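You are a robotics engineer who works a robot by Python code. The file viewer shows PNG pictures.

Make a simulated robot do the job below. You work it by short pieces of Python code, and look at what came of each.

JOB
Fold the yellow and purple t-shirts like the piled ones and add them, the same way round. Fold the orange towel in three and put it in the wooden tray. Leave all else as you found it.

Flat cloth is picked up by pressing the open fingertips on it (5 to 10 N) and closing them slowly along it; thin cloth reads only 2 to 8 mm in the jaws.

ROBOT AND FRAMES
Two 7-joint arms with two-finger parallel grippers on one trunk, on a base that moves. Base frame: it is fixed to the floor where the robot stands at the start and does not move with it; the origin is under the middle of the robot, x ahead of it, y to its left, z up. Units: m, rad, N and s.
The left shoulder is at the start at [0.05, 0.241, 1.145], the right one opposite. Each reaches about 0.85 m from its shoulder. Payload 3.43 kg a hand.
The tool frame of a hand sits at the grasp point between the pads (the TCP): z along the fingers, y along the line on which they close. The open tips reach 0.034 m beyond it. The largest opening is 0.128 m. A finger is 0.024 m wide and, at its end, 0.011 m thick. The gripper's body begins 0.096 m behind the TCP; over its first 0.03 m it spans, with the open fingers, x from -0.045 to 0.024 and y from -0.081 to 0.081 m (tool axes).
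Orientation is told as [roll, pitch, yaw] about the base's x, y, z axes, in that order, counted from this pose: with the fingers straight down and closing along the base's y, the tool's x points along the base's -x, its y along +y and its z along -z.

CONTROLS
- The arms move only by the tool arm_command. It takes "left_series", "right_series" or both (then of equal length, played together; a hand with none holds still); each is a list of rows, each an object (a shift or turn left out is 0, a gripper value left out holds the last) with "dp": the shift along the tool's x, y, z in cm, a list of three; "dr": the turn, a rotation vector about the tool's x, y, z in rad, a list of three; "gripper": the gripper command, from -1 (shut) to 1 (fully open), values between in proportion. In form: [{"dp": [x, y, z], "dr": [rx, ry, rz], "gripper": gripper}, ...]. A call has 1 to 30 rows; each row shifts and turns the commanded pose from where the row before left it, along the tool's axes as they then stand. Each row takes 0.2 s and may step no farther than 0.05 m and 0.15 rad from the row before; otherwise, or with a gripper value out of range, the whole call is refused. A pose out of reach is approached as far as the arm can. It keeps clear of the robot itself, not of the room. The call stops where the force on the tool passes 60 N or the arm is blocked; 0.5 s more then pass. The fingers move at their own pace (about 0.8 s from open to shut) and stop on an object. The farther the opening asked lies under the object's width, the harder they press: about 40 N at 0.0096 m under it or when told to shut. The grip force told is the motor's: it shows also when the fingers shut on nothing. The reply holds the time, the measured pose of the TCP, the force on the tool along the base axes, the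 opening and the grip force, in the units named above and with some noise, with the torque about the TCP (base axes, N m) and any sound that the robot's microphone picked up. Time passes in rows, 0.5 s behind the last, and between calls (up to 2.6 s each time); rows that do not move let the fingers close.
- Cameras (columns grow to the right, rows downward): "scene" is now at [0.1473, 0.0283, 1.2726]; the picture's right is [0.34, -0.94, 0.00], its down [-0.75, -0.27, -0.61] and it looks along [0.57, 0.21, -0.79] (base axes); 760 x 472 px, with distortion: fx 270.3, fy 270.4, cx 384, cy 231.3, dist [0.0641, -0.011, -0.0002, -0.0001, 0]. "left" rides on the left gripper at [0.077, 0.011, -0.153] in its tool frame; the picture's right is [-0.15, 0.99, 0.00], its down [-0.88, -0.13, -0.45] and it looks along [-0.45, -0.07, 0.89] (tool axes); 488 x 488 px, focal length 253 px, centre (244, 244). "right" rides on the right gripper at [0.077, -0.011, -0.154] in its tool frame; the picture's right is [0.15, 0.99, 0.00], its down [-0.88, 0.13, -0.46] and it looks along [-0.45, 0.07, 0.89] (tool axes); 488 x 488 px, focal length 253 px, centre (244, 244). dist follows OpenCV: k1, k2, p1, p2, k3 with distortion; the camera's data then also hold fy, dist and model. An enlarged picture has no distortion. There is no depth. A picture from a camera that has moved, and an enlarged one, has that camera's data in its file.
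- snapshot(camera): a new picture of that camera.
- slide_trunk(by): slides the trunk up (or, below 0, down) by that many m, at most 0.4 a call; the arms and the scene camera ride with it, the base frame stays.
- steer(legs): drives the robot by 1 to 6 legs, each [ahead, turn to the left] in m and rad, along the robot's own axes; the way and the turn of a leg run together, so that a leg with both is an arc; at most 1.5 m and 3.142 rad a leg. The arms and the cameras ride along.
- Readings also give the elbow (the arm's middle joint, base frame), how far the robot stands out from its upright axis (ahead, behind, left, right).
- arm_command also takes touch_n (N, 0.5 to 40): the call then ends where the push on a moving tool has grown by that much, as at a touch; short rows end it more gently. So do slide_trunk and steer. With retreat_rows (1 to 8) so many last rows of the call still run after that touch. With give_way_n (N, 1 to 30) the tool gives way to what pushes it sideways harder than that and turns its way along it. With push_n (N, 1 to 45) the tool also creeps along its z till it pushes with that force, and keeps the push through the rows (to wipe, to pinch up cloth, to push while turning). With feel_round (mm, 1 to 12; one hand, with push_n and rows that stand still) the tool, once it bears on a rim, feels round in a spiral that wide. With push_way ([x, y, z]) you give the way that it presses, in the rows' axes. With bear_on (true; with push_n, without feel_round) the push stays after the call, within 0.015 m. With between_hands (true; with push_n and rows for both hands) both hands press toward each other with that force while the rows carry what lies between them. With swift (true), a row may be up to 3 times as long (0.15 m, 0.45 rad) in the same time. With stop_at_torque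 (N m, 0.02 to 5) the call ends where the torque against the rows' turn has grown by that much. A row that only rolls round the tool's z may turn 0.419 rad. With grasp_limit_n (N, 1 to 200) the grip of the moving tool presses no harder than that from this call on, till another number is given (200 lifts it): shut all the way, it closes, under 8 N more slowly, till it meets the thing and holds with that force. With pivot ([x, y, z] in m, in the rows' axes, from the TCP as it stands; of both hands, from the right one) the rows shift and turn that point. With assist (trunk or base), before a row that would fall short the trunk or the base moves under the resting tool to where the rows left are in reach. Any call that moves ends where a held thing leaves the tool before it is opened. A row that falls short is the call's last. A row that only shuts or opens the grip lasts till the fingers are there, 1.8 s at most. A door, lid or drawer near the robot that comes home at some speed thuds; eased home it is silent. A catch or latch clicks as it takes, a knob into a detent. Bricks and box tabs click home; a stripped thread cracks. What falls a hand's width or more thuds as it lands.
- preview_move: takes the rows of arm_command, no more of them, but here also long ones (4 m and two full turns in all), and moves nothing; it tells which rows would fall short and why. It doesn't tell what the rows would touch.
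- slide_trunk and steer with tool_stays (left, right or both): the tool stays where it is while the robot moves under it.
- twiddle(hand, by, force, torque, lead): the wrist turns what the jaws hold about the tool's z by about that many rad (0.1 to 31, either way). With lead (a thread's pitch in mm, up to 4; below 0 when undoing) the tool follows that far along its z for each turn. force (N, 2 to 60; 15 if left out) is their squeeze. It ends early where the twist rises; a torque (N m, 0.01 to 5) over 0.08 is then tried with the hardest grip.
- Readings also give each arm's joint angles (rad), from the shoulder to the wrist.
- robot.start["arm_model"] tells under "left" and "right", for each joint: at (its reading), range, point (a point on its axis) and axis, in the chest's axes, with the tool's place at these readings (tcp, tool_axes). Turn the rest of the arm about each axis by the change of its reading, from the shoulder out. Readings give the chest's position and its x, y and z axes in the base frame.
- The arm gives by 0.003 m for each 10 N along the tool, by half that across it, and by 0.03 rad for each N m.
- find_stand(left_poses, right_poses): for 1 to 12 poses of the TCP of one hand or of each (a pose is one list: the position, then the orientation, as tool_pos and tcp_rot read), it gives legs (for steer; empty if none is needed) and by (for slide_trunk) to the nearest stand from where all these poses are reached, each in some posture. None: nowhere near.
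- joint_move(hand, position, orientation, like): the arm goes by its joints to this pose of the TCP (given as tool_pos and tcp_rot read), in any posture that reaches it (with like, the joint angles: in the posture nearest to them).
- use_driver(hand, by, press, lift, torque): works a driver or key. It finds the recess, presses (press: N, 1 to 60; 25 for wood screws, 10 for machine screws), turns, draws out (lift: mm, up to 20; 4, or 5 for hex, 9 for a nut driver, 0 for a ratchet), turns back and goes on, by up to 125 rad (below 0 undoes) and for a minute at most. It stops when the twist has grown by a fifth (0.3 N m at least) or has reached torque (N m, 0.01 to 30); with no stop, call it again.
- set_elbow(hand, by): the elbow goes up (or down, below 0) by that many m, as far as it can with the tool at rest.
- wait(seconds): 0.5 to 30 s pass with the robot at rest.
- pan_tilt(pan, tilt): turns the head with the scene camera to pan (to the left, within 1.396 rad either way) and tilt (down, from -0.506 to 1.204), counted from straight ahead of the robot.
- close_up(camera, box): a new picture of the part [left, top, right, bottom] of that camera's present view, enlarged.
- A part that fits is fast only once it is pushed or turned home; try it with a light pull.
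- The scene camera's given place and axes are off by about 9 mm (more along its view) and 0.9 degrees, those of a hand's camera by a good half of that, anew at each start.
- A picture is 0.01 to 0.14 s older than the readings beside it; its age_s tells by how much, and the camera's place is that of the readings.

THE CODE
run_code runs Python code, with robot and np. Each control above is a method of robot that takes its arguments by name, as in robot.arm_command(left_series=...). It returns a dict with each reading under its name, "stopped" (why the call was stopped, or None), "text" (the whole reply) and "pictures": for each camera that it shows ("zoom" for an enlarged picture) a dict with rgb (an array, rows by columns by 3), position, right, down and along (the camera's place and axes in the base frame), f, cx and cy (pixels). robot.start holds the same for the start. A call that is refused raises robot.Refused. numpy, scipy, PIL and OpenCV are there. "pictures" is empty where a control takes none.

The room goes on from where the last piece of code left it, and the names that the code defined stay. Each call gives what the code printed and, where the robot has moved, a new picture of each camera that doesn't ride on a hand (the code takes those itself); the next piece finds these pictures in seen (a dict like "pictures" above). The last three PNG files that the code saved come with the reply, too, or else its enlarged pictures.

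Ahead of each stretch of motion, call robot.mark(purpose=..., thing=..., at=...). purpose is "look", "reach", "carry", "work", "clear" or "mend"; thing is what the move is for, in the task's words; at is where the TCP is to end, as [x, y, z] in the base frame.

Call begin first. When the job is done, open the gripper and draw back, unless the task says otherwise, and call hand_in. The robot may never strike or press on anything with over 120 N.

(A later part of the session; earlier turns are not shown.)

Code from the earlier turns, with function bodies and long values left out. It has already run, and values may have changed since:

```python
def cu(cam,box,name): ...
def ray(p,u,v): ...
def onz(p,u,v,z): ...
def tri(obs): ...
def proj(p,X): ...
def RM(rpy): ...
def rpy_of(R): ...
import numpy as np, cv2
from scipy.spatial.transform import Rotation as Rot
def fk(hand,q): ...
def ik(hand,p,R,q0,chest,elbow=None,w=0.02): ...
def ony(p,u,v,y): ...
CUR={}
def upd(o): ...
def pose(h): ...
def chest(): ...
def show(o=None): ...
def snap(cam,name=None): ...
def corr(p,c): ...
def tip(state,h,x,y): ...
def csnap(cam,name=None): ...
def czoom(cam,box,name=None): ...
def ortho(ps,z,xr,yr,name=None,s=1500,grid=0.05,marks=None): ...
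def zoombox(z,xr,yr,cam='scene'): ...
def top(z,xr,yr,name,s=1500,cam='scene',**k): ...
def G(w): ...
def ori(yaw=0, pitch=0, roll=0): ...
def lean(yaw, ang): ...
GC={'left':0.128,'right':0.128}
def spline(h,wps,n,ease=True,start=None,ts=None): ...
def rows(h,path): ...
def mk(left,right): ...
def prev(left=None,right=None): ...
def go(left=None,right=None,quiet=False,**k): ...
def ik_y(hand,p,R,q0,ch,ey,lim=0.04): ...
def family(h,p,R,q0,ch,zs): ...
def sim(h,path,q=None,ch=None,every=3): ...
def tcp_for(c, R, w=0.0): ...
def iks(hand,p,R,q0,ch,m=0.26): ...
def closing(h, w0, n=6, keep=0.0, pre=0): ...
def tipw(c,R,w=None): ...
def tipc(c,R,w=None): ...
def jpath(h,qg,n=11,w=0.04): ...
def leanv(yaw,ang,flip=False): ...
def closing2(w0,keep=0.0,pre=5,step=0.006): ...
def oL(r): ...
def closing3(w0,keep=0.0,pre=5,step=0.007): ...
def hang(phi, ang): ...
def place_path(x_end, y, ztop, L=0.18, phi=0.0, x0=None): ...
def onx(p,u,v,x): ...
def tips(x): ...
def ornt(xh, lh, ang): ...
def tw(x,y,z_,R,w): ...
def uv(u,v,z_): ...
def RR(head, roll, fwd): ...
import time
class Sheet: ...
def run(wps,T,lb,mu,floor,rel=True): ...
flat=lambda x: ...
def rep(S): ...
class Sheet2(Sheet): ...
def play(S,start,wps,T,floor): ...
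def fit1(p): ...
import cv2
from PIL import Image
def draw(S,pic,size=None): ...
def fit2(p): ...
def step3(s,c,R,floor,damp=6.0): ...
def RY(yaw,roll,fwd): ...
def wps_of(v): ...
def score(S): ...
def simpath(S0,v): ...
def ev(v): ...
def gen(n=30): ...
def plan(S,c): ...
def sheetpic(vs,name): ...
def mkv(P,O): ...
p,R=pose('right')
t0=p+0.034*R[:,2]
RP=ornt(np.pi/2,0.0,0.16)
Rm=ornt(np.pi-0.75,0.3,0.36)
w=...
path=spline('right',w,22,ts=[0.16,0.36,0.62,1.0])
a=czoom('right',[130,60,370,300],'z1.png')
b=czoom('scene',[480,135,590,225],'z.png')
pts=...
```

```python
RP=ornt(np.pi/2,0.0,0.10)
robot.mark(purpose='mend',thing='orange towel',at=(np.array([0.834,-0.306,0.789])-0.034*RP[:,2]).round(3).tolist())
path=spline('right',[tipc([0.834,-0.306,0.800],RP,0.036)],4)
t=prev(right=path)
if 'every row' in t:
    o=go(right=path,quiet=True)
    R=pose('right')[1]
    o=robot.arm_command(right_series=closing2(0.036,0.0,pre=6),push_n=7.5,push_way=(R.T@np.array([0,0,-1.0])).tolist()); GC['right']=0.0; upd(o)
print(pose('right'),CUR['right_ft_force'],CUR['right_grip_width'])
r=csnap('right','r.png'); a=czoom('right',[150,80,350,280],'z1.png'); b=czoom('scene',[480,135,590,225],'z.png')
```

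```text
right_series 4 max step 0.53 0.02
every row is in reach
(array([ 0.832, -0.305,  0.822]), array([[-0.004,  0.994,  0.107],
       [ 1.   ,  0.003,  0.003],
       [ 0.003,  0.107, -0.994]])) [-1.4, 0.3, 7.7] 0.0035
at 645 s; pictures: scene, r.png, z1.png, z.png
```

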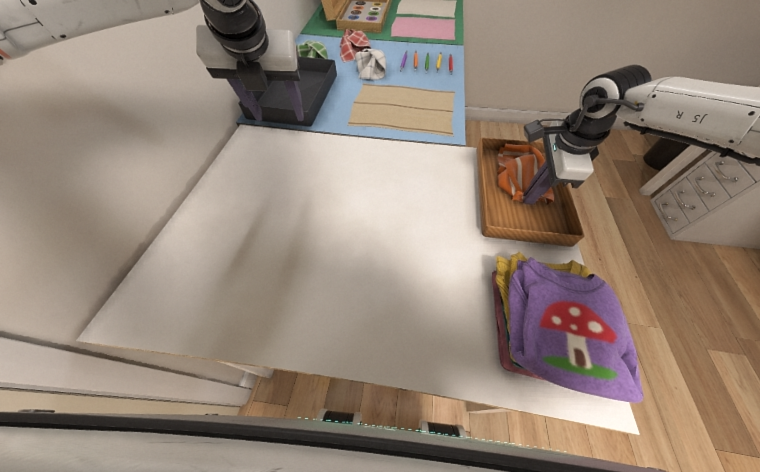

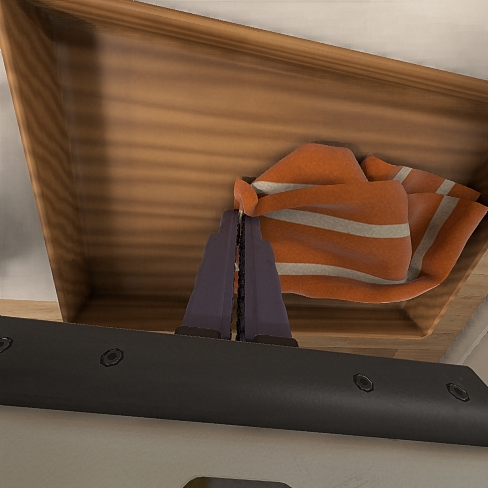

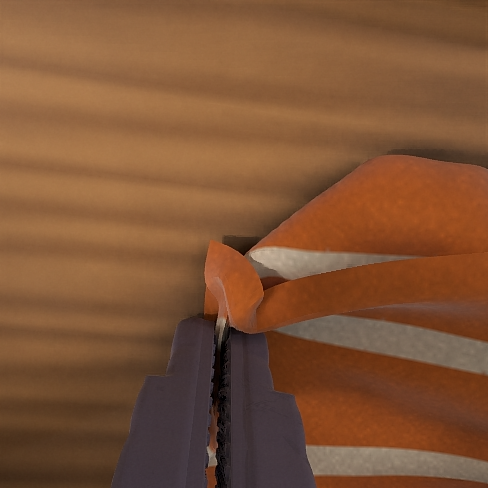

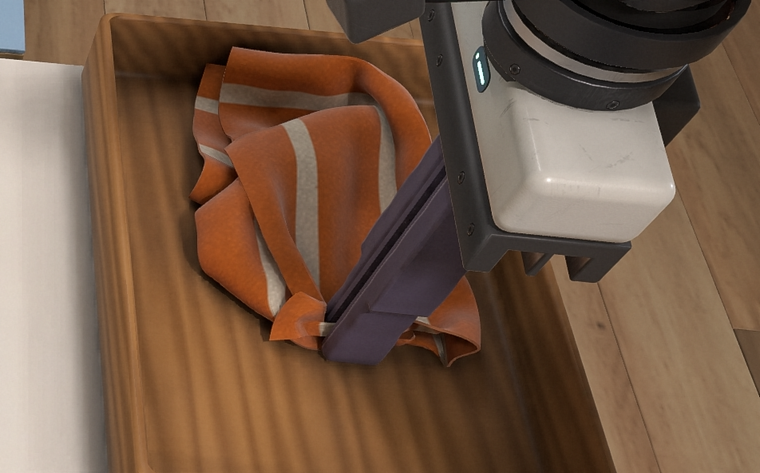

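```python
robot.mark(purpose='mend',thing='orange towel',at=[0.925,-0.295,1.06])
path=spline('right',[tipc([0.842,-0.303,0.825],ornt(np.pi/2,0,0.2),0.0),tipc([0.862,-0.300,0.885],ornt(np.pi/2,0,0.35),0.0)],8)
t=prev(right=path)
if 'every row' in t:
    o=go(right=path,quiet=True)
print(pose('right'),CUR['right_ft_force'],CUR['right_grip_width'])
r=csnap('right','r.png'); a=czoom('right',[150,100,390,340],'z1.png'); b=czoom('scene',[475,130,595,225],'z.png')
```

```text
right_series 8 max step 1.5 0.037
every row is in reach
(array([ 0.85 , -0.302,  0.912]), array([[ 0.   ,  0.943,  0.332],
       [ 1.   , -0.001,  0.003],
       [ 0.003,  0.332, -0.943]])) [-1.9, -0.6, -1.1] 0.003
at 647 s; pictures: scene, r.png, z1.png, z.png
```

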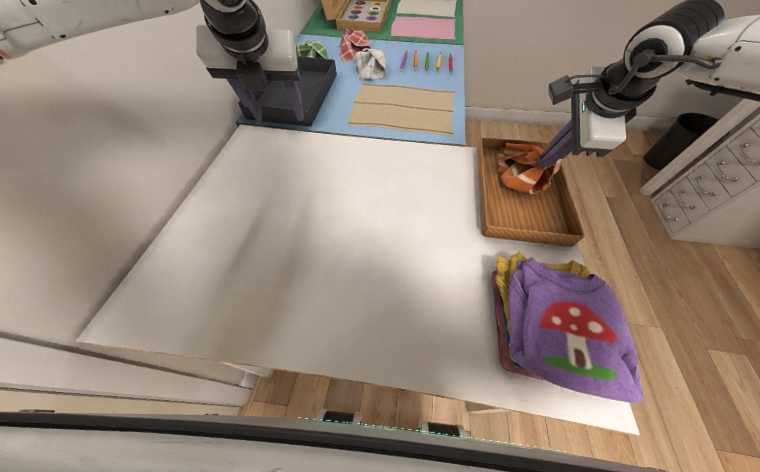

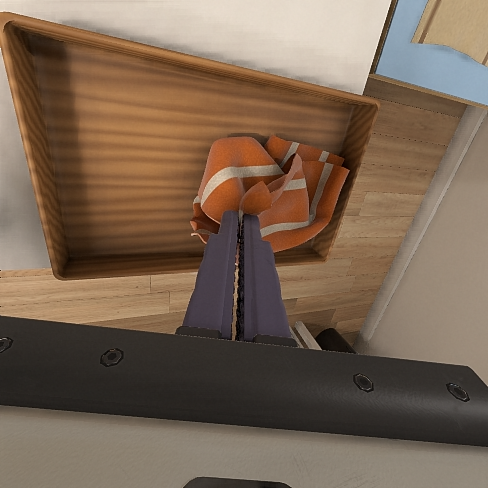

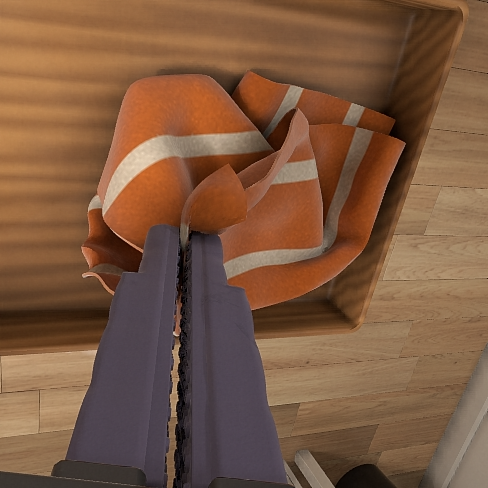

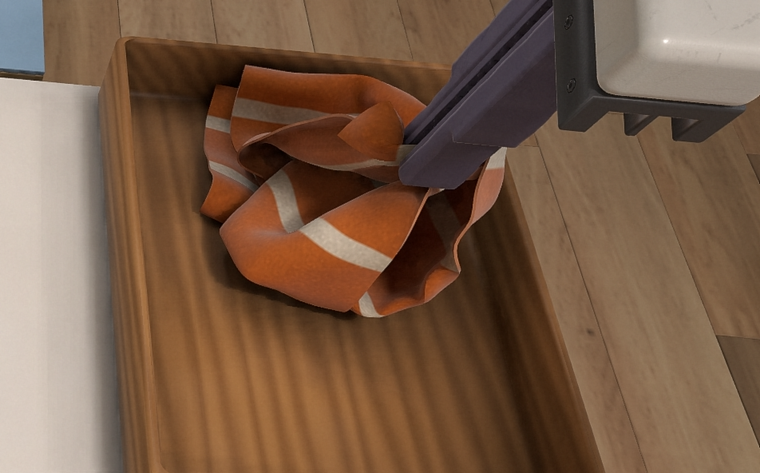

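```python
class Tube(Sheet2):
    def __init__(s,lb=0.011,mu=0.7,L=0.245,W=0.31,nx=21,ny=29,pv=(0.04,0.29)):
        Sheet2.__init__(s,dict(W=W,sh=2e4,l0=lb,l1=lb,lv=lb,lt=lb),mu=mu,L=L,nx=nx,ny=ny)
        js=[int(round(v/s.hy)) for v in pv]; I=s.I
        s.pin=np.array([I[i,j+d] for j in js for i in (0,1) for d in (-1,0,1)])
        s.loc=np.array([[sg*d*s.hy,i*s.hx,off] for sg,off in ((-1,0.001),(-1,-0.001)) for i in (0,1) for d in (-1,0,1)])
        A=np.eye(nx*ny)/s.dt**2+s.K; A[s.pin,s.pin]+=1e7; s.Ai=np.linalg.inv(A); s.js=js
    def pinpos(s,c,R):
        return c+R[:,0]*s.loc[:,:1]+R[:,2]*(s.loc[:,1:2]-s.hx)+R[:,1]*s.loc[:,2:]
    def init(s,c,R):
        per=(s.js[1]-s.js[0])*s.hy; r=per/(2*np.pi); ph=(s.uv[:,1]-s.js[0]*s.hy)/r; rr=r+0.004*(0.5-ph/(2*np.pi))*2
        s.x=c+np.c_[rr*np.cos(ph)-r,-rr*np.sin(ph),-(s.uv[:,0]+0.1225)+s.hx]
def view(S,ax,c,sc=1100):
    img=np.full((330,330,3),235,np.uint8); I=S.I; qs=[]
    e1,e2={'top':(np.array([0,-1.,0]),np.array([-1.,0,0])),'bot':(np.array([0,1.,0]),np.array([-1.,0,0])),'side':(np.array([1.,0,0]),np.array([0,0,-1.])),'front':(np.array([0,-1.,0]),np.array([0,0,-1.]))}[ax]
    e3=-np.cross(e1,e2); P=np.c_[165+(S.x-c)@e1*sc,165+(S.x-c)@e2*sc]
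    for i in range(S.nx-1):
        for j in range(S.ny-1):
            q=[I[i,j],I[i+1,j],I[i+1,j+1],I[i,j+1]]; X=S.x[q]; n=np.cross(X[2]-X[0],X[3]-X[1]); n/=np.linalg.norm(n); qs.append((X.mean(0)@e3,q,n@e3,j,i))
    for _,q,s_,j,i in sorted(qs,key=lambda z:z[0]):
        v=(j+0.5)*S.hy; col=np.array((230,110,30) if v<0.1 else (70,110,230) if v<0.215 else (220,200,40))*(0.45+0.55*abs(s_))
        if i==0: col=np.array((30,180,60))
        cv2.fillPoly(img,[P[q].astype(np.int32)],tuple(int(v) for v in col)); cv2.polylines(img,[P[q].astype(np.int32)],True,(0,0,0),1)
    return img
rows=[]; t=time.time()
for lb,mu in ((0.010,0.8),(0.014,0.5)):
    S=Tube(lb=lb,mu=mu); cH=np.array([0.975,-0.295,1.04]); RH=ornt(np.pi/2,0,0.55); S.init(cH,RH)
    for k in range(350): S.step(cH,RH,None)
    im=[view(S,'side',cH-[0,0,0.125]),view(S,'front',cH-[0,0,0.125])]; print(S.x[:,2].min(),S.x[S.I[-1]].mean(0))
    play(S,(cH,RH),[([0.95,-0.295,0.99],RH),([0.87,-0.295,0.90],RH),([0.79,-0.295,0.835],RH),([0.752,-0.295,0.80],ornt(np.pi/2,0,0.45))],[0.6,1.6,2.6,3.3],flat)
    im.append(view(S,'side',np.array([0.865,-0.29,0.82])))
    for k in range(150): S.step(None,None,flat)
    cc=np.array([0.865,-0.29,0.79]); im+=[view(S,'top',cc),view(S,'bot',cc)]; rows.append(np.hstack(im)); print(S.x.min(0),S.x.max(0),time.time()-t)
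Image.fromarray(np.vstack(rows)).save('cmp.png')
```

```text
0.7557608171277722 [ 0.996 -0.291  0.781]
[ 0.75  -0.385  0.788] [ 1.011 -0.215  0.815] 2.264660120010376
0.7557160476709781 [ 1.    -0.292  0.781]
[ 0.743 -0.372  0.788] [ 1.017 -0.195  0.81 ] 4.535176515579224
at 647 s; pictures: cmp.png
```

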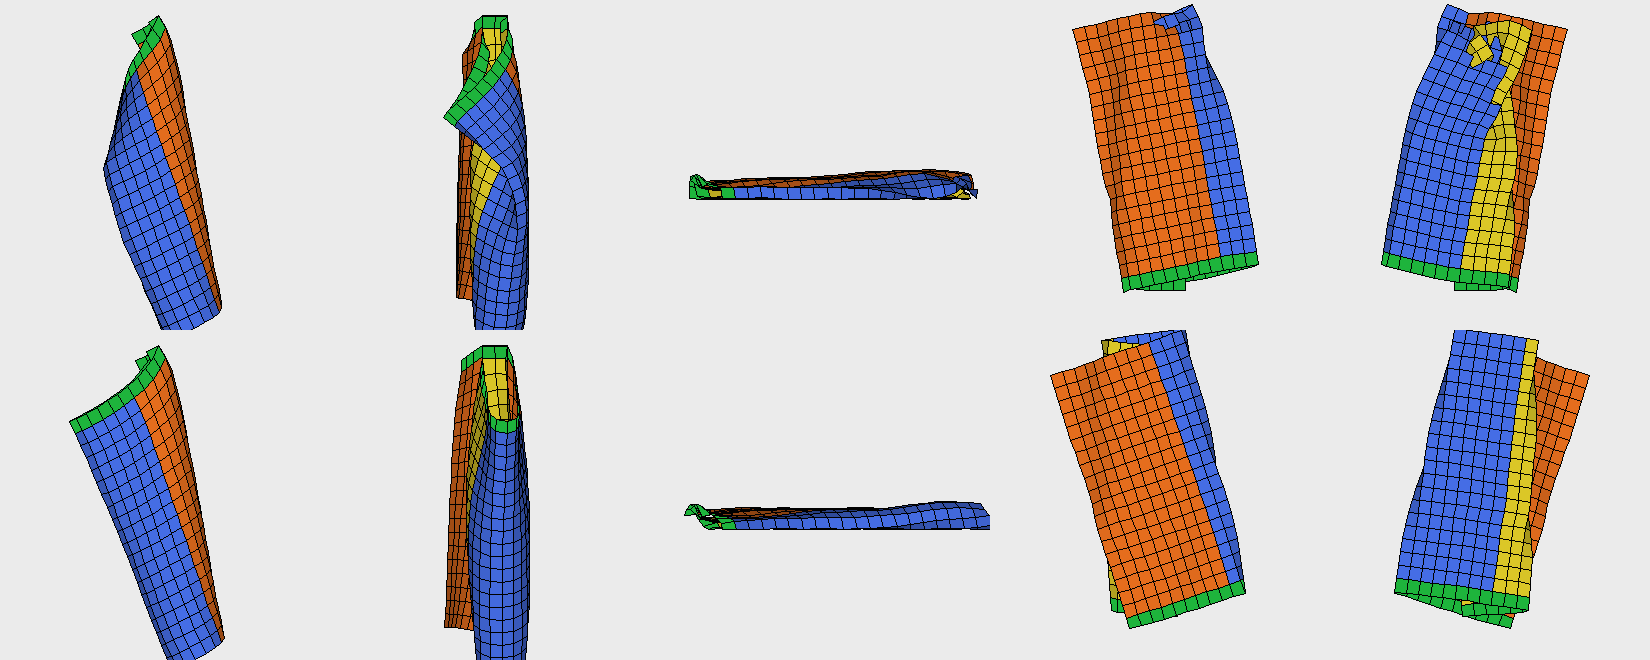

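```python
robot.mark(purpose='mend',thing='orange towel',at=[0.758,-0.297,0.85])
path=spline('right',[tipc([0.815,-0.298,0.880],ornt(np.pi/2,0,0.35),0.0),tipc([0.775,-0.297,0.858],ornt(np.pi/2,0,0.30),0.0),tipc([0.760,-0.297,0.828],ornt(np.pi/2,0,0.22),0.0)],13)
t=prev(right=path)
if 'every row' in t:
    o=go(right=path,quiet=True)
print(pose('right'),CUR['right_ft_force'],CUR['right_grip_width'])
r=csnap('right','r.png'); b=czoom('scene',[470,130,610,250],'z.png')
```

```text
Traceback (most recent call last):
  File "code257", line 3, in <module>
    t=prev(right=path)
TypeError: 'list' object is not callable
at 647 s; pictures: none, as the robot has not moved
```

```python
import dis, gc, types
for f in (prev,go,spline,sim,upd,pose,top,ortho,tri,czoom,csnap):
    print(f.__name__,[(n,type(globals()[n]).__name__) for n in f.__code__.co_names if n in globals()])
dis.dis(prev); dis.dis(go)
print([o for o in gc.get_objects() if isinstance(o,types.FunctionType) and o.__name__=='rows'])
```

```text
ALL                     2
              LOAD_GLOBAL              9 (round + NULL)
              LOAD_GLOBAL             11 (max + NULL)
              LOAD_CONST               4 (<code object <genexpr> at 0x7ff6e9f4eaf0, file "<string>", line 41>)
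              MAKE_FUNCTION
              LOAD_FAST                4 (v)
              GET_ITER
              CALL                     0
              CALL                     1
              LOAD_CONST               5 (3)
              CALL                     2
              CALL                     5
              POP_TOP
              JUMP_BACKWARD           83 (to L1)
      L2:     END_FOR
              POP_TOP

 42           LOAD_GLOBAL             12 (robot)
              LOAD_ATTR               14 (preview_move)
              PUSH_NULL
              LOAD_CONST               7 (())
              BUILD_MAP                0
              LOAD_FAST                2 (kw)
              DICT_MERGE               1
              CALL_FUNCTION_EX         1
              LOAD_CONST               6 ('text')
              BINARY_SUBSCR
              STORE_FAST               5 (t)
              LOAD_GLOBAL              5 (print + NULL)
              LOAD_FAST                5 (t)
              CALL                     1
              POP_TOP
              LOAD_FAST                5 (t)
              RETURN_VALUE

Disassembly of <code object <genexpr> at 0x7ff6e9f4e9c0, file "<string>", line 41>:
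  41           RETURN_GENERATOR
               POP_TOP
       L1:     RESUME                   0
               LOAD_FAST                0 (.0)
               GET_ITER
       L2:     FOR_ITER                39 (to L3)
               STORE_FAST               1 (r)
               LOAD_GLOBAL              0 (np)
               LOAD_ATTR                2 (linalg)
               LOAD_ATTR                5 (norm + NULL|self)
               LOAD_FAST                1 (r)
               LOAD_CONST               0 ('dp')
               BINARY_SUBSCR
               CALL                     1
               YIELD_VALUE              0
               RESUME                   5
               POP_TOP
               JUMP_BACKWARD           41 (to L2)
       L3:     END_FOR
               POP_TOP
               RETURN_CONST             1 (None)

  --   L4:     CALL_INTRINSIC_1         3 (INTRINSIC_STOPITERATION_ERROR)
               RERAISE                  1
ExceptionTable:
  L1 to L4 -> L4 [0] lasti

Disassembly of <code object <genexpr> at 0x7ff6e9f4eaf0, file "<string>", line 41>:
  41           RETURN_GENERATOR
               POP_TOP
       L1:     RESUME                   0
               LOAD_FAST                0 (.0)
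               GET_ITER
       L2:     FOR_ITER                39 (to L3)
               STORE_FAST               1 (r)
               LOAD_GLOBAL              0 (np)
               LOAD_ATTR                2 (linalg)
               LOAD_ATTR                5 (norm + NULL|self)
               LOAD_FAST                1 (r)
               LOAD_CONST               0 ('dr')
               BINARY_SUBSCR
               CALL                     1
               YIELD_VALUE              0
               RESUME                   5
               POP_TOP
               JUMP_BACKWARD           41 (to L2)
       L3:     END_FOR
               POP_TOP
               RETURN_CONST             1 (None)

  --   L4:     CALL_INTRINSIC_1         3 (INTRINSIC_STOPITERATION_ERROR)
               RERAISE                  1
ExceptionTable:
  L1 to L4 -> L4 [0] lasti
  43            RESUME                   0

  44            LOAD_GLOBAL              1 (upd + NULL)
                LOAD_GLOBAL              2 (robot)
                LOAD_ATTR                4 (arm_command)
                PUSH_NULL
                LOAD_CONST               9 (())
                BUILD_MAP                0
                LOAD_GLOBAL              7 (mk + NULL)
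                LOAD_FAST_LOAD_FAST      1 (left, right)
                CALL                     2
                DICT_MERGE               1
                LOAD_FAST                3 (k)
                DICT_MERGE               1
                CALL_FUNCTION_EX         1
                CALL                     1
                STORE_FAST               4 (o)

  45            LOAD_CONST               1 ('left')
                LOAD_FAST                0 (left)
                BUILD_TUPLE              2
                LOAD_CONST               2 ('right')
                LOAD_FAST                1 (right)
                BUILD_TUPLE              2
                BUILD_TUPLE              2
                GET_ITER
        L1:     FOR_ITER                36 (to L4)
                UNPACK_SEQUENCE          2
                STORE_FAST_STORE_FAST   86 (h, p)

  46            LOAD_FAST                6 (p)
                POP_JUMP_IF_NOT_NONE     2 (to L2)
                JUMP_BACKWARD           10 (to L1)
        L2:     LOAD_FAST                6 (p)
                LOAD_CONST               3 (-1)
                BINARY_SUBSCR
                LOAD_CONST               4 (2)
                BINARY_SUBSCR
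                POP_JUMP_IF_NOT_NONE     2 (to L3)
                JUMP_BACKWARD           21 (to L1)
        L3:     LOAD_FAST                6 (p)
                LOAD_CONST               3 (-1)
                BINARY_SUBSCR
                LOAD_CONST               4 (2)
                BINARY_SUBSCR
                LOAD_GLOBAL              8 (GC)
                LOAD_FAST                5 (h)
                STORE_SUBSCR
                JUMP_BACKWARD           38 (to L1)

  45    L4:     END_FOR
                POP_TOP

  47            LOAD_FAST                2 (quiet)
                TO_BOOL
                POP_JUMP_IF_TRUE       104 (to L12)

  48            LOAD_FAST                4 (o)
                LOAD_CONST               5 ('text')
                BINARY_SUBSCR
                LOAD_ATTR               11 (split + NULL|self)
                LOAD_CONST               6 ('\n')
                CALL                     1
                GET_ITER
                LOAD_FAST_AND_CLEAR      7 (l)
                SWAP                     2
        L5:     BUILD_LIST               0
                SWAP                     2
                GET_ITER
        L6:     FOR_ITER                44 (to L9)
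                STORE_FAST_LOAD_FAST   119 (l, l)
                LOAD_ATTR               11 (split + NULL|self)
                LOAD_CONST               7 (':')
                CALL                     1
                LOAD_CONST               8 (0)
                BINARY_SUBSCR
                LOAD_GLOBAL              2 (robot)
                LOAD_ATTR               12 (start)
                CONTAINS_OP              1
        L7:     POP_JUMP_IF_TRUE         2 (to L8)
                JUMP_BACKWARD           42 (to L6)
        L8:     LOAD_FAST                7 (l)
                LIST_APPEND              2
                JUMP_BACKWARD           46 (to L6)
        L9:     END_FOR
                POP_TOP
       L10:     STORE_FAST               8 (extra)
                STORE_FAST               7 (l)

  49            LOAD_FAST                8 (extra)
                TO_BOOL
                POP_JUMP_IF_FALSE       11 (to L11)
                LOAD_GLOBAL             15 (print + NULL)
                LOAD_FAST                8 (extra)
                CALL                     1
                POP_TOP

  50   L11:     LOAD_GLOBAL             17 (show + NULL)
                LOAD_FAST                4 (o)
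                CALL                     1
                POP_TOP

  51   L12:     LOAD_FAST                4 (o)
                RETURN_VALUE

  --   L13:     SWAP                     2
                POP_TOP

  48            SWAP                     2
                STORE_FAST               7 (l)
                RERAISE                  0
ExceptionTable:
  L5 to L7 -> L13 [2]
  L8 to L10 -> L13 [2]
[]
at 647 s; pictures: none, as the robot has not moved
```

```python
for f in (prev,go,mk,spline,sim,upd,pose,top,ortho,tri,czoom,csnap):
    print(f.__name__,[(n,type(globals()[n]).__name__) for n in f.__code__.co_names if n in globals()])
print([(i.opname,i.argrepr) for i in dis.get_instructions(mk)])
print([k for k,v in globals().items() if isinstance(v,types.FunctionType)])
```

```text
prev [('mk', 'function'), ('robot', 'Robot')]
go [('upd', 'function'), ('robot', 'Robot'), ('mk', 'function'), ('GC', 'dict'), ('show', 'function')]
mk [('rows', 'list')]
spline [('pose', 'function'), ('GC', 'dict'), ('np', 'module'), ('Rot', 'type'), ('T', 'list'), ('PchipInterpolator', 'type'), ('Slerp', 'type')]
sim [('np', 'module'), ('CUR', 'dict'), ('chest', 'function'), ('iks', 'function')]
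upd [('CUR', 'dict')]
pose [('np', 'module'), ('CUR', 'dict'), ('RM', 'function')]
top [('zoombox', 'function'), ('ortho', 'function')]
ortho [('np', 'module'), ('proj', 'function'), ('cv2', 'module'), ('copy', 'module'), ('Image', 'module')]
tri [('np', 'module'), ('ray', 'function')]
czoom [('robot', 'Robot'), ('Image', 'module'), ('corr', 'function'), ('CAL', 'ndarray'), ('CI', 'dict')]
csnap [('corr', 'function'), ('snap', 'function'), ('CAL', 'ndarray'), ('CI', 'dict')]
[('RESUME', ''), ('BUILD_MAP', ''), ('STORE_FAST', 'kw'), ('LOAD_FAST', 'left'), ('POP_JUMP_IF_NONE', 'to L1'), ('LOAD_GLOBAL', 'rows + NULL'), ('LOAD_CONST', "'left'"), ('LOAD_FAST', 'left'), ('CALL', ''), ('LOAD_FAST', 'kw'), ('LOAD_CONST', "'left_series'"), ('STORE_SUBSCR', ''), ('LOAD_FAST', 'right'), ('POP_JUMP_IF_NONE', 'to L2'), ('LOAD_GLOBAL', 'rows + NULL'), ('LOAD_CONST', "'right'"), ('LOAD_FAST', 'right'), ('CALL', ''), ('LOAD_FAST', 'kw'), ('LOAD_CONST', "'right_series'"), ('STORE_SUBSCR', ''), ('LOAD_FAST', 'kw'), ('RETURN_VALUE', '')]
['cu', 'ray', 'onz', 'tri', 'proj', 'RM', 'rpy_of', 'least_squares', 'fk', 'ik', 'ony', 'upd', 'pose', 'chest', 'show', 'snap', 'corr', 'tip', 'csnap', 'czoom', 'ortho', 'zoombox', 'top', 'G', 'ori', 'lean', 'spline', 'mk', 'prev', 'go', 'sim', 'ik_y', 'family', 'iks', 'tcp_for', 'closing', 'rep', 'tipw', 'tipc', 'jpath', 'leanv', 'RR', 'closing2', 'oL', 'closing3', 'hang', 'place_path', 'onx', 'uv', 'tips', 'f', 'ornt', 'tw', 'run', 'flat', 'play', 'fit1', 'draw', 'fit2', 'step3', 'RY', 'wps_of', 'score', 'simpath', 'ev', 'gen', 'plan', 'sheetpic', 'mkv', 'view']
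at 647 s; pictures: none, as the robot has not moved
```

```python
def rows(h,path):
    p,R=pose(h); out=[]
    for q,Q,w in path:
        r_={'dp':(R.T@(np.array(q)-p)*100).tolist(),'dr':Rot.from_matrix(R.T@Q).as_rotvec().tolist()}
        if w is not None: r_['gripper']=float(G(w))
        out.append(r_); p,R=np.array(q),Q
    return out
print(G(0.0),G(0.128),GC)
rr=rows('right',path); print(rr[0],rr[6],rr[-1]); print(tips(path[-1]))
t=prev(right=path)
if 'every row' in t and all(r_['gripper']<=-0.999 for r_ in rr):
    o=go(right=path,quiet=True)
print(pose('right'),CUR['right_ft_force'],CUR['right_grip_width'])
r=csnap('right','r.png'); b=czoom('scene',[470,130,610,250],'z.png')
```

```text
-1.0 1.0 {'left': np.float64(0.07), 'right': np.float64(0.0)}
{'dp': [0.0685361842359245, -0.5689934138890685, -0.19918617277603204], 'dr': [-0.0014807336784958837, -0.0003400305546267281, -0.00014851087029111196], 'gripper': -1.0} {'dp': [0.03537420209767619, -1.255476699045324, 0.09004727691238527], 'dr': [0.013343512900957697, 7.536134415874242e-18, -5.383661949073219e-17], 'gripper': -1.0} {'dp': [-7.844113676637821e-17, -0.2736599666364423, 0.573199554153574], 'dr': [0.014414309183810098, -2.511418413814159e-18, -1.5856786960081408e-19], 'gripper': -1.0}
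[ 0.76  -0.297  0.828]
right_series 13 max step 1.26 0.025
every row is in reach
(array([ 0.753, -0.296,  0.861]), array([[-0.002,  0.976,  0.218],
       [ 1.   ,  0.003, -0.004],
       [-0.005,  0.218, -0.976]])) [-0.9, -0.3, -1.0] 0.003
at 650 s; pictures: scene, r.png, z.png
```

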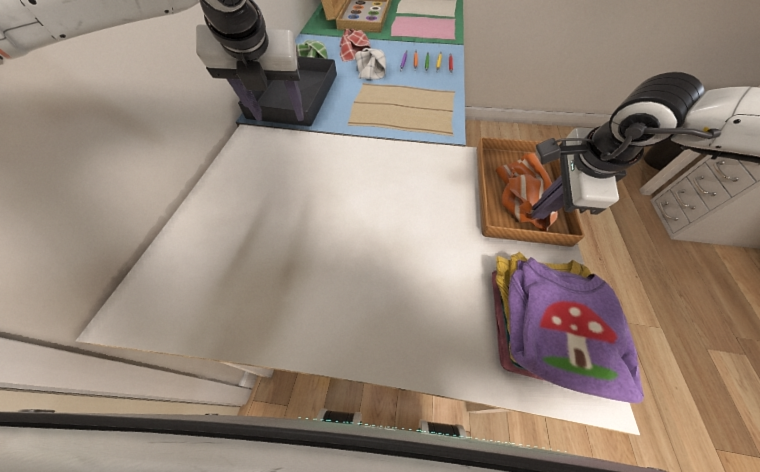

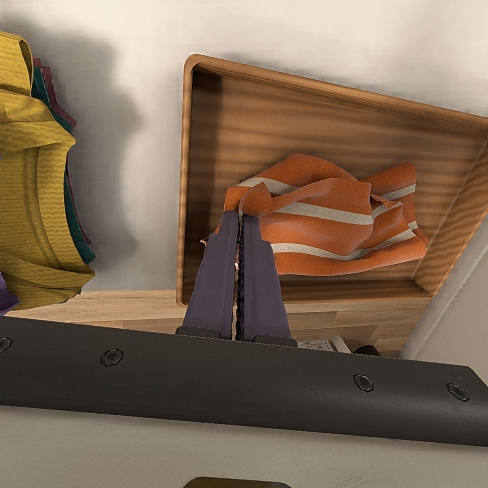

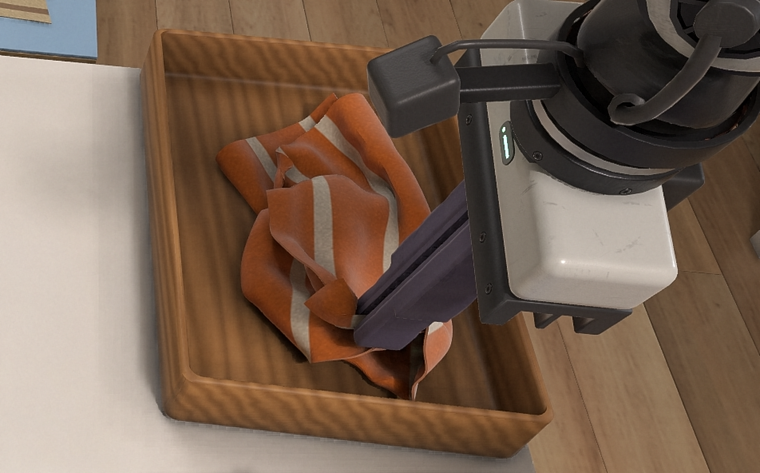

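```python
b=czoom('scene',[492,145,568,238],'z.png'); a=czoom('right',[190,105,440,355],'z1.png'); top(0.793,(0.70,1.04),(-0.41,-0.17),'t.png',s=3000)
```

```text
at 650 s; pictures: z.png, z1.png, t.png
```

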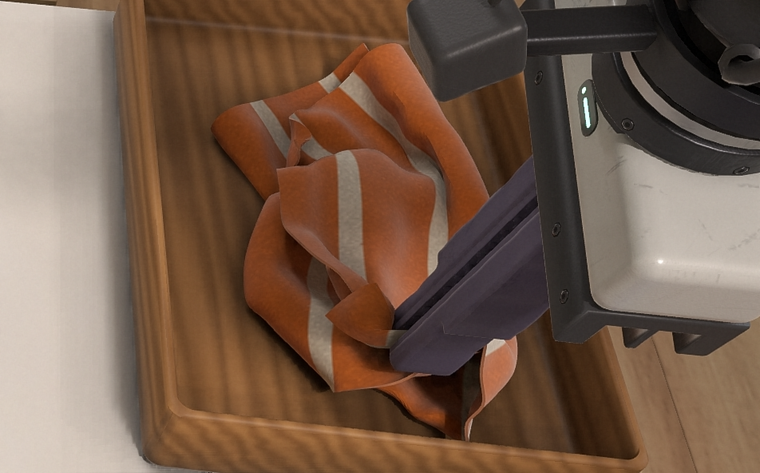

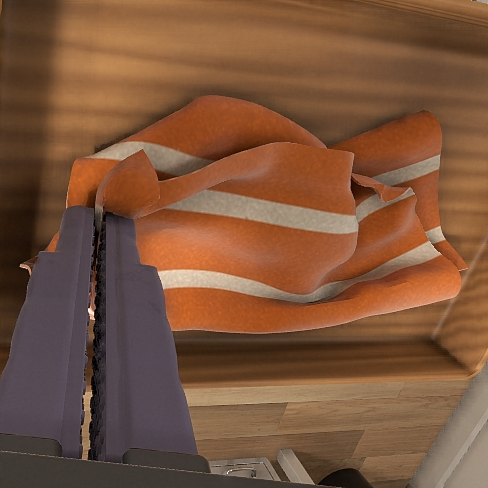

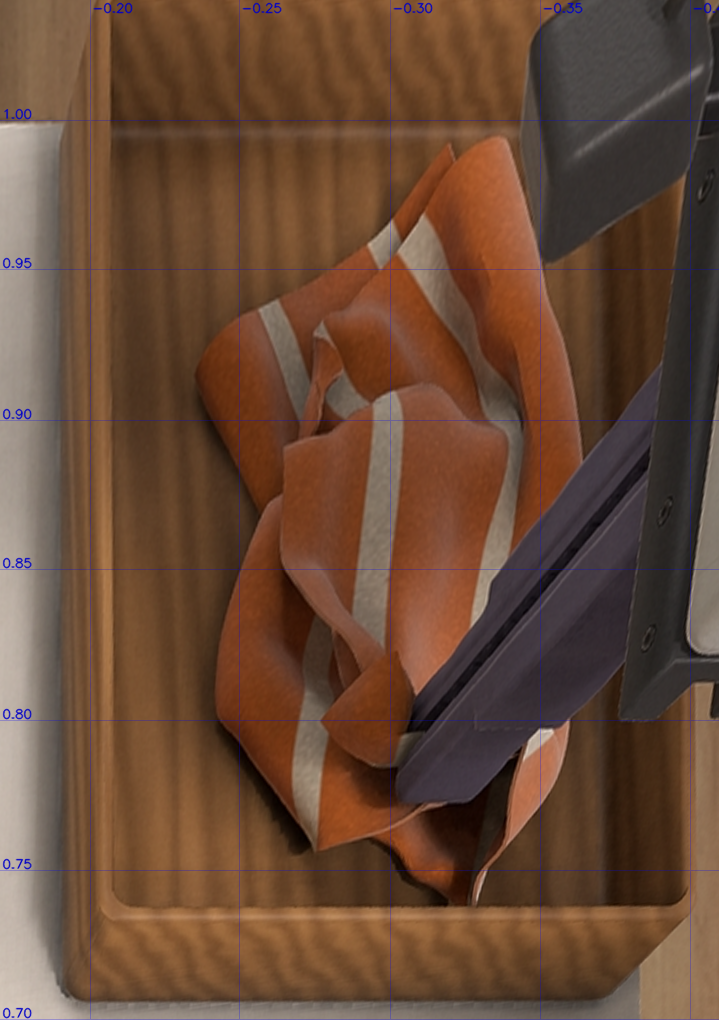

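```python
robot.mark(purpose='mend',thing='orange towel',at=[0.765,-0.296,0.836])
Rn=ornt(np.pi/2,0,0.16)
RF=ornt(0.42,0.25,0.36)
path=spline('right',[tipc([0.769,-0.296,0.803],Rn,0.0)],4)
path+=[tipc([0.770,-0.296,0.803],Rn,0.012),tipc([0.770,-0.296,0.804],Rn,0.022),tipc([0.770,-0.296,0.808],Rn,0.026)]
p2=spline('right',[tipc([0.774,-0.294,0.842],ornt(np.pi/2-0.05,0,0.18),0.028),tipc([0.835,-0.272,0.862],ornt(0.95,0.1,0.28),0.028),tipc([0.905,-0.249,0.830],RF,0.028)],17,start=(path[-1][0],path[-1][1]),ts=[0.28,0.6,1.0])
path+=[(q,Q,0.028) for q,Q,w in p2]
t=prev(right=path)
if 'every row' in t:
    o=go(right=path,quiet=True)
print(pose('right'),CUR['right_ft_force'],CUR['right_grip_width'],CUR['right_joint angles'])
r=csnap('right','r.png'); b=czoom('scene',[480,135,600,240],'z.png'); top(0.793,(0.70,1.04),(-0.41,-0.17),'t.png',s=3000)
```

```text
right_series 24 max step 1.84 0.134
every row is in reach
(array([ 0.893, -0.252,  0.862]), array([[ 0.851,  0.395,  0.347],
       [ 0.39 , -0.917,  0.087],
       [ 0.352,  0.061, -0.934]])) [-1.0, -0.6, -0.3] 0.0265 [1.471, 0.527, -1.71, 1.04, -1.686, 1.021, 0.209]
at 655 s; pictures: scene, r.png, z.png, t.png
```

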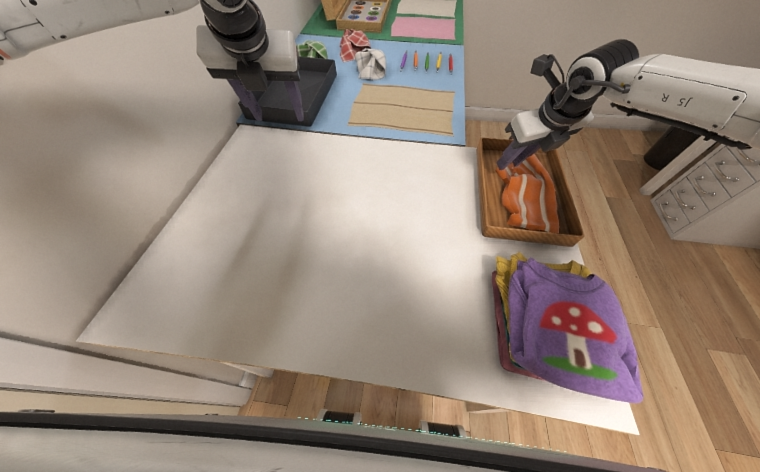

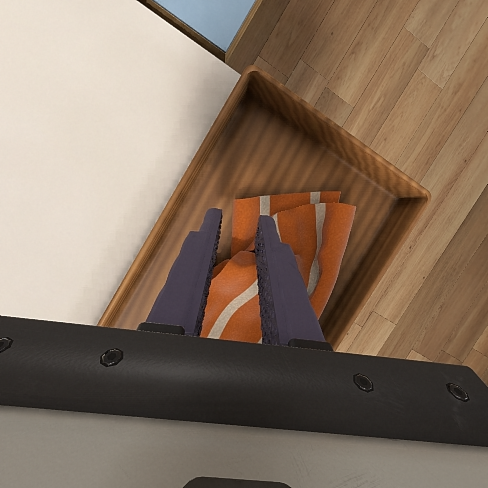

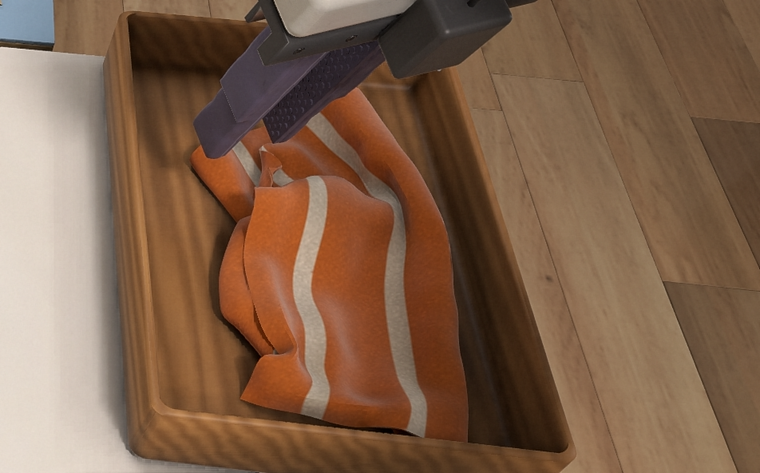

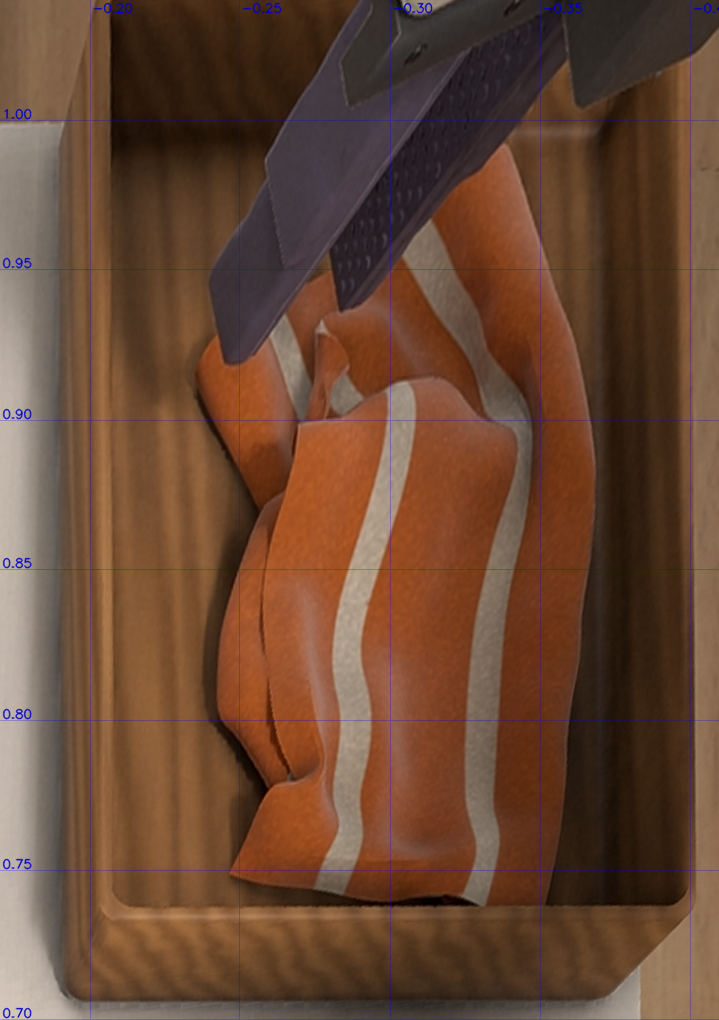

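```python
a=czoom('right',[190,160,370,340],'z1.png'); b=czoom('scene',[500,150,560,195],'z.png')
for uv_ in ((234,198),(231,250),(260,197),(271,196),(341,192),(355,206)): print(uv_,onz(r,*uv_,0.793))
p,R=pose('right'); tc=p+0.034*R[:,2]
for sg in (-1,1):
    for sx in (-1,1): print(sg,sx,tc+R[:,1]*sg*0.0133+R[:,0]*sx*0.012)
```

```text
(234, 198) [ 0.925 -0.236  0.793]
(231, 250) [ 0.884 -0.258  0.793]
(260, 197) [ 0.939 -0.256  0.793]
(271, 196) [ 0.945 -0.264  0.793]
(341, 192) [ 0.983 -0.318  0.793]
(355, 206) [ 0.979 -0.337  0.793]
-1 -1 [ 0.89  -0.242  0.825]
-1 1 [ 0.91  -0.233  0.834]
1 -1 [ 0.9   -0.266  0.827]
1 1 [ 0.921 -0.257  0.835]
at 655 s; pictures: z1.png, z.png
```

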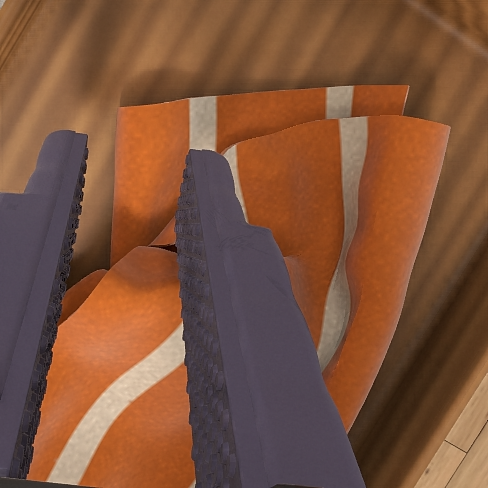

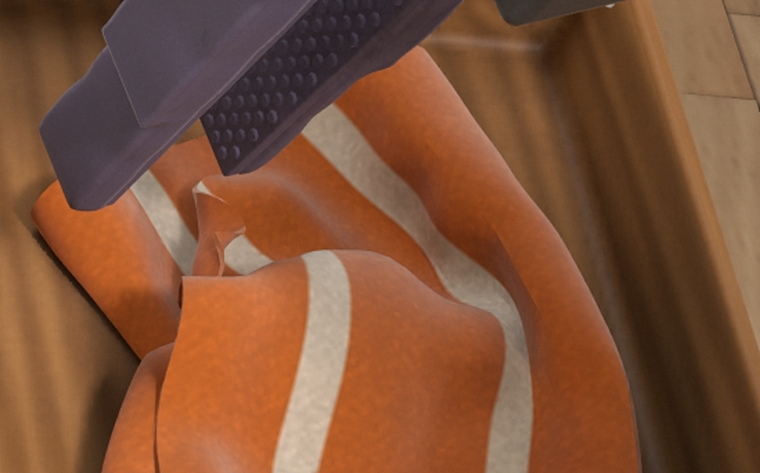

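```python
for uv_,z in (((253,66),0.812),((431,194),0.812),((252,73),0.812),((424,197),0.812)): print(uv_,onz(r,*uv_,z))
RF=ornt(0.47,0.28,0.36)
robot.mark(purpose='mend',thing='orange towel',at=(np.array([0.922,-0.248,0.793])-0.034*RF[:,2]).round(3).tolist())
path=spline('right',[tipc([0.922,-0.248,0.804],RF,0.028)],6)
t=prev(right=path)
if 'every row' in t:
    o=go(right=path,quiet=True)
    R=pose('right')[1]
    o=robot.arm_command(right_series=closing2(0.028,-0.3,pre=6),push_n=6.5,push_way=(R.T@np.array([0,0,-1.0])).tolist()); GC['right']=0.0; upd(o)
print(pose('right'),CUR['right_ft_force'],CUR['right_grip_width'])
r=csnap('right','r.png'); a=czoom('right',[170,140,370,340],'z1.png'); b=czoom('scene',[480,135,600,240],'z.png')
```

```text
(253, 66) [ 1.018 -0.196  0.812]
(431, 194) [ 1.019 -0.384  0.812]
(252, 73) [ 1.013 -0.198  0.812]
(424, 197) [ 1.014 -0.379  0.812]
right_series 6 max step 0.64 0.011
every row is in reach
(array([ 0.911, -0.25 ,  0.824]), array([[ 0.831,  0.437,  0.344],
       [ 0.434, -0.896,  0.091],
       [ 0.349,  0.074, -0.934]])) [0.8, -2.4, 5.9] 0.008
at 666 s; pictures: scene, r.png, z1.png, z.png
```

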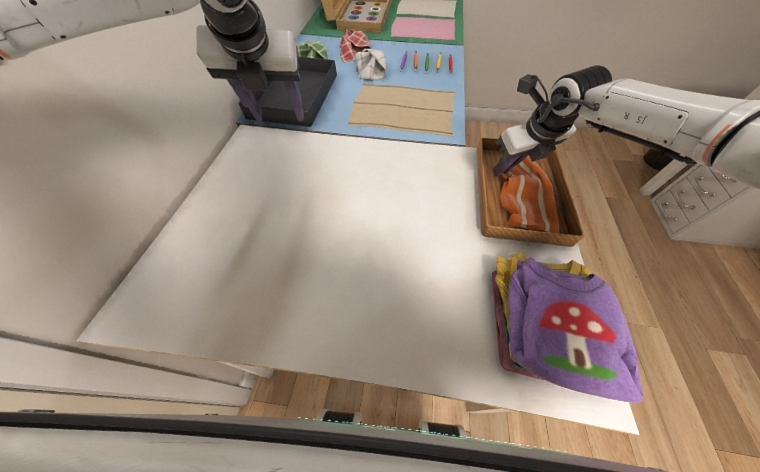

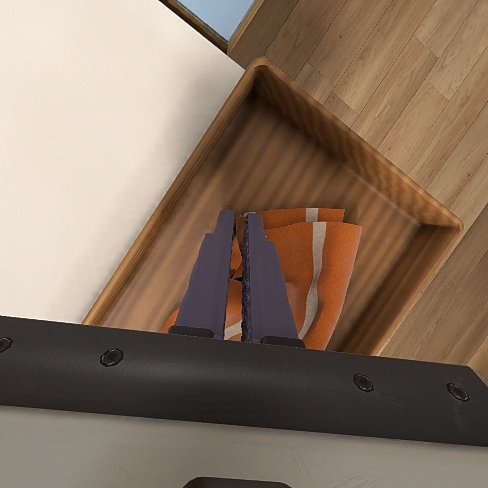

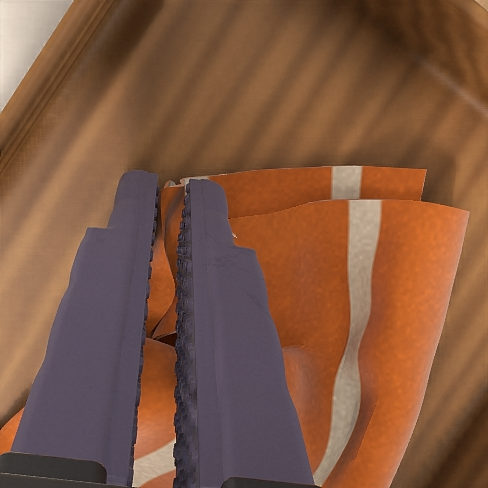

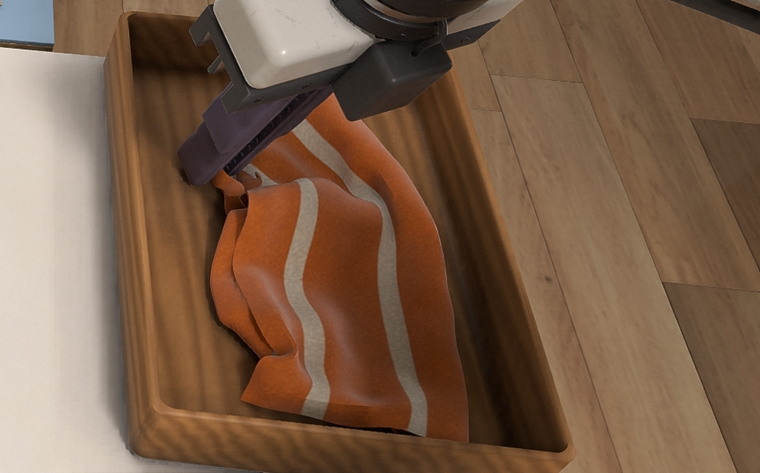

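```python
print(CUR['right_gripper_force'])
robot.mark(purpose='mend',thing='orange towel',at=[0.968,-0.254,0.838])
path=spline('right',[tipc([0.936,-0.246,0.808],ornt(0.38,0.2,0.40),0.0),tipc([0.965,-0.249,0.814],ornt(0.18,0.1,0.48),0.0),tipc([0.986,-0.254,0.810],ornt(0.03,0.0,0.54),0.0)],11)
t=prev(right=path)
if 'every row' in t:
    o=go(right=path,quiet=True)
print(pose('right'),CUR['right_ft_force'],CUR['right_grip_width'])
r=csnap('right','r.png'); b=czoom('scene',[480,130,600,240],'z.png'); top(0.793,(0.70,1.04),(-0.41,-0.17),'t.png',s=3000)
```

```text
9.6
right_series 11 max step 0.83 0.052
every row is in reach
(array([ 0.967, -0.252,  0.834]), array([[ 0.86 ,  0.028,  0.509],
       [ 0.029, -1.   ,  0.007],
       [ 0.509,  0.009, -0.861]])) [-0.1, 0.3, -0.1] 0.008
at 668 s; pictures: scene, r.png, z.png, t.png
```

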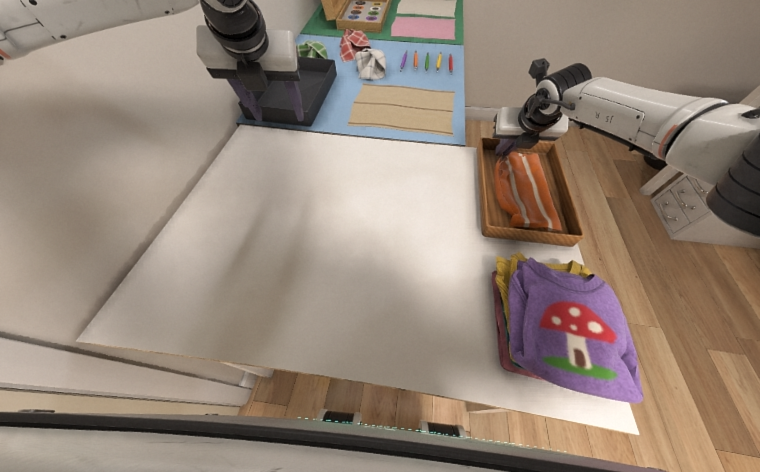

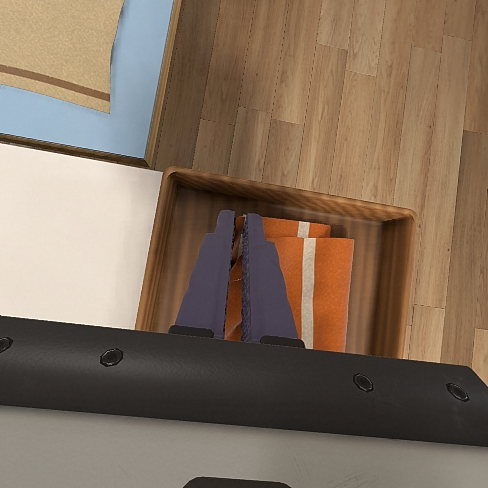

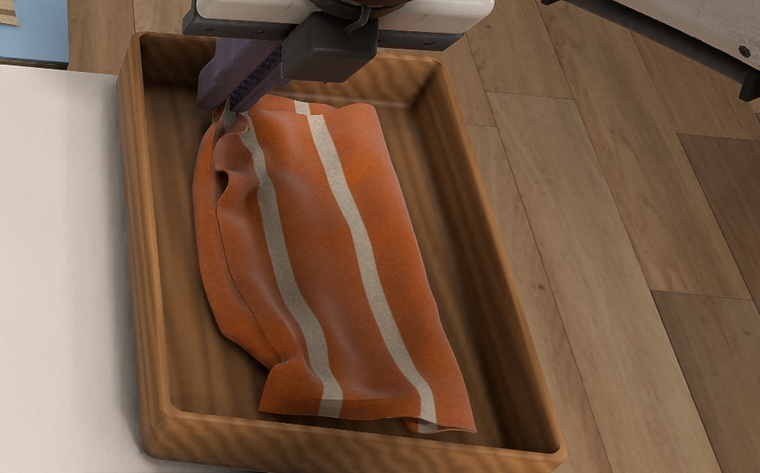

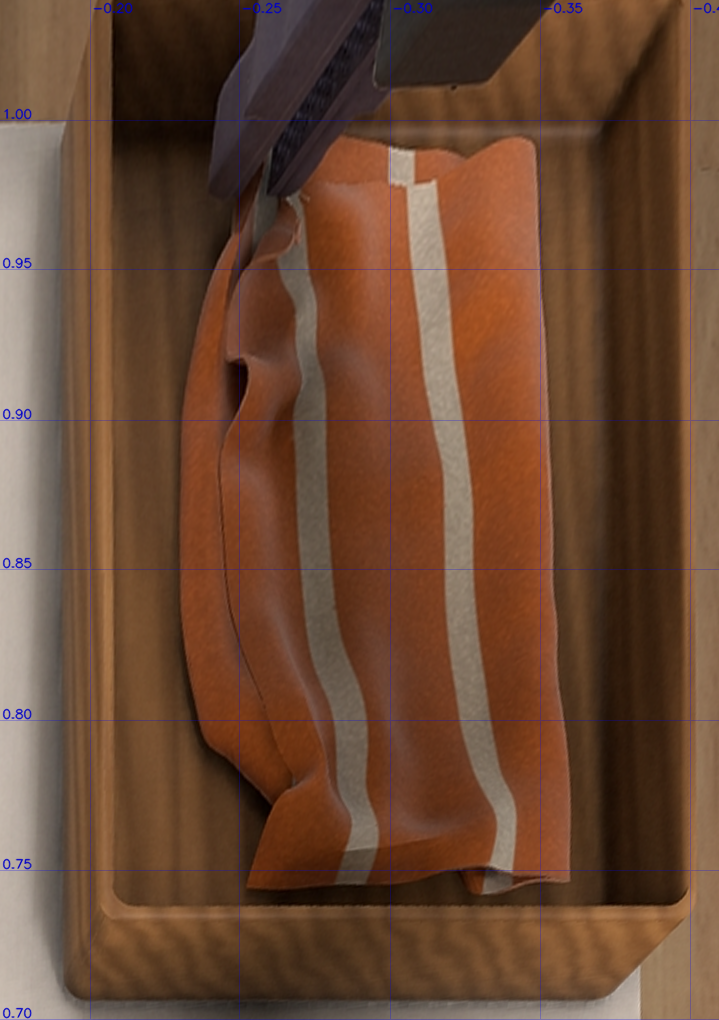

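```python
Rq=ornt(0.03,0.0,0.54)
robot.mark(purpose='clear',thing='orange towel',at=[0.85,-0.26,0.93])
path=spline('right',[tipc([0.985,-0.250,0.801],Rq,0.0)],2)
path+=[tipc([0.985,-0.250,0.801],Rq,0.016),tipc([0.985,-0.250,0.802],Rq,0.024),tipc([0.984,-0.250,0.807],Rq,0.026)]
p2=spline('right',[tipc([0.970,-0.250,0.842],ornt(0.03,0,0.52),0.028),tipc([0.915,-0.255,0.895],ornt(0.1,0,0.40),0.028)],9,start=(path[-1][0],path[-1][1]),ts=[0.42,1.0])
path+=[(q,Q,0.028) for q,Q,w in p2]
t=prev(right=path)
if 'every row' in t:
    o=go(right=path,quiet=True)
print(pose('right'),CUR['right_ft_force'],CUR['right_grip_width'])
r=csnap('right','r.png'); b=czoom('scene',[480,135,600,240],'z.png'); top(0.793,(0.70,1.04),(-0.41,-0.17),'t.png',s=3000)
```

```text
right_series 14 max step 1.67 0.033
every row is in reach
(array([ 0.902, -0.256,  0.926]), array([[ 0.918,  0.093,  0.386],
       [ 0.101, -0.995,  0.   ],
       [ 0.384,  0.039, -0.923]])) [0.2, 0.4, -0.1] 0.028
at 672 s; pictures: scene, r.png, z.png, t.png
```

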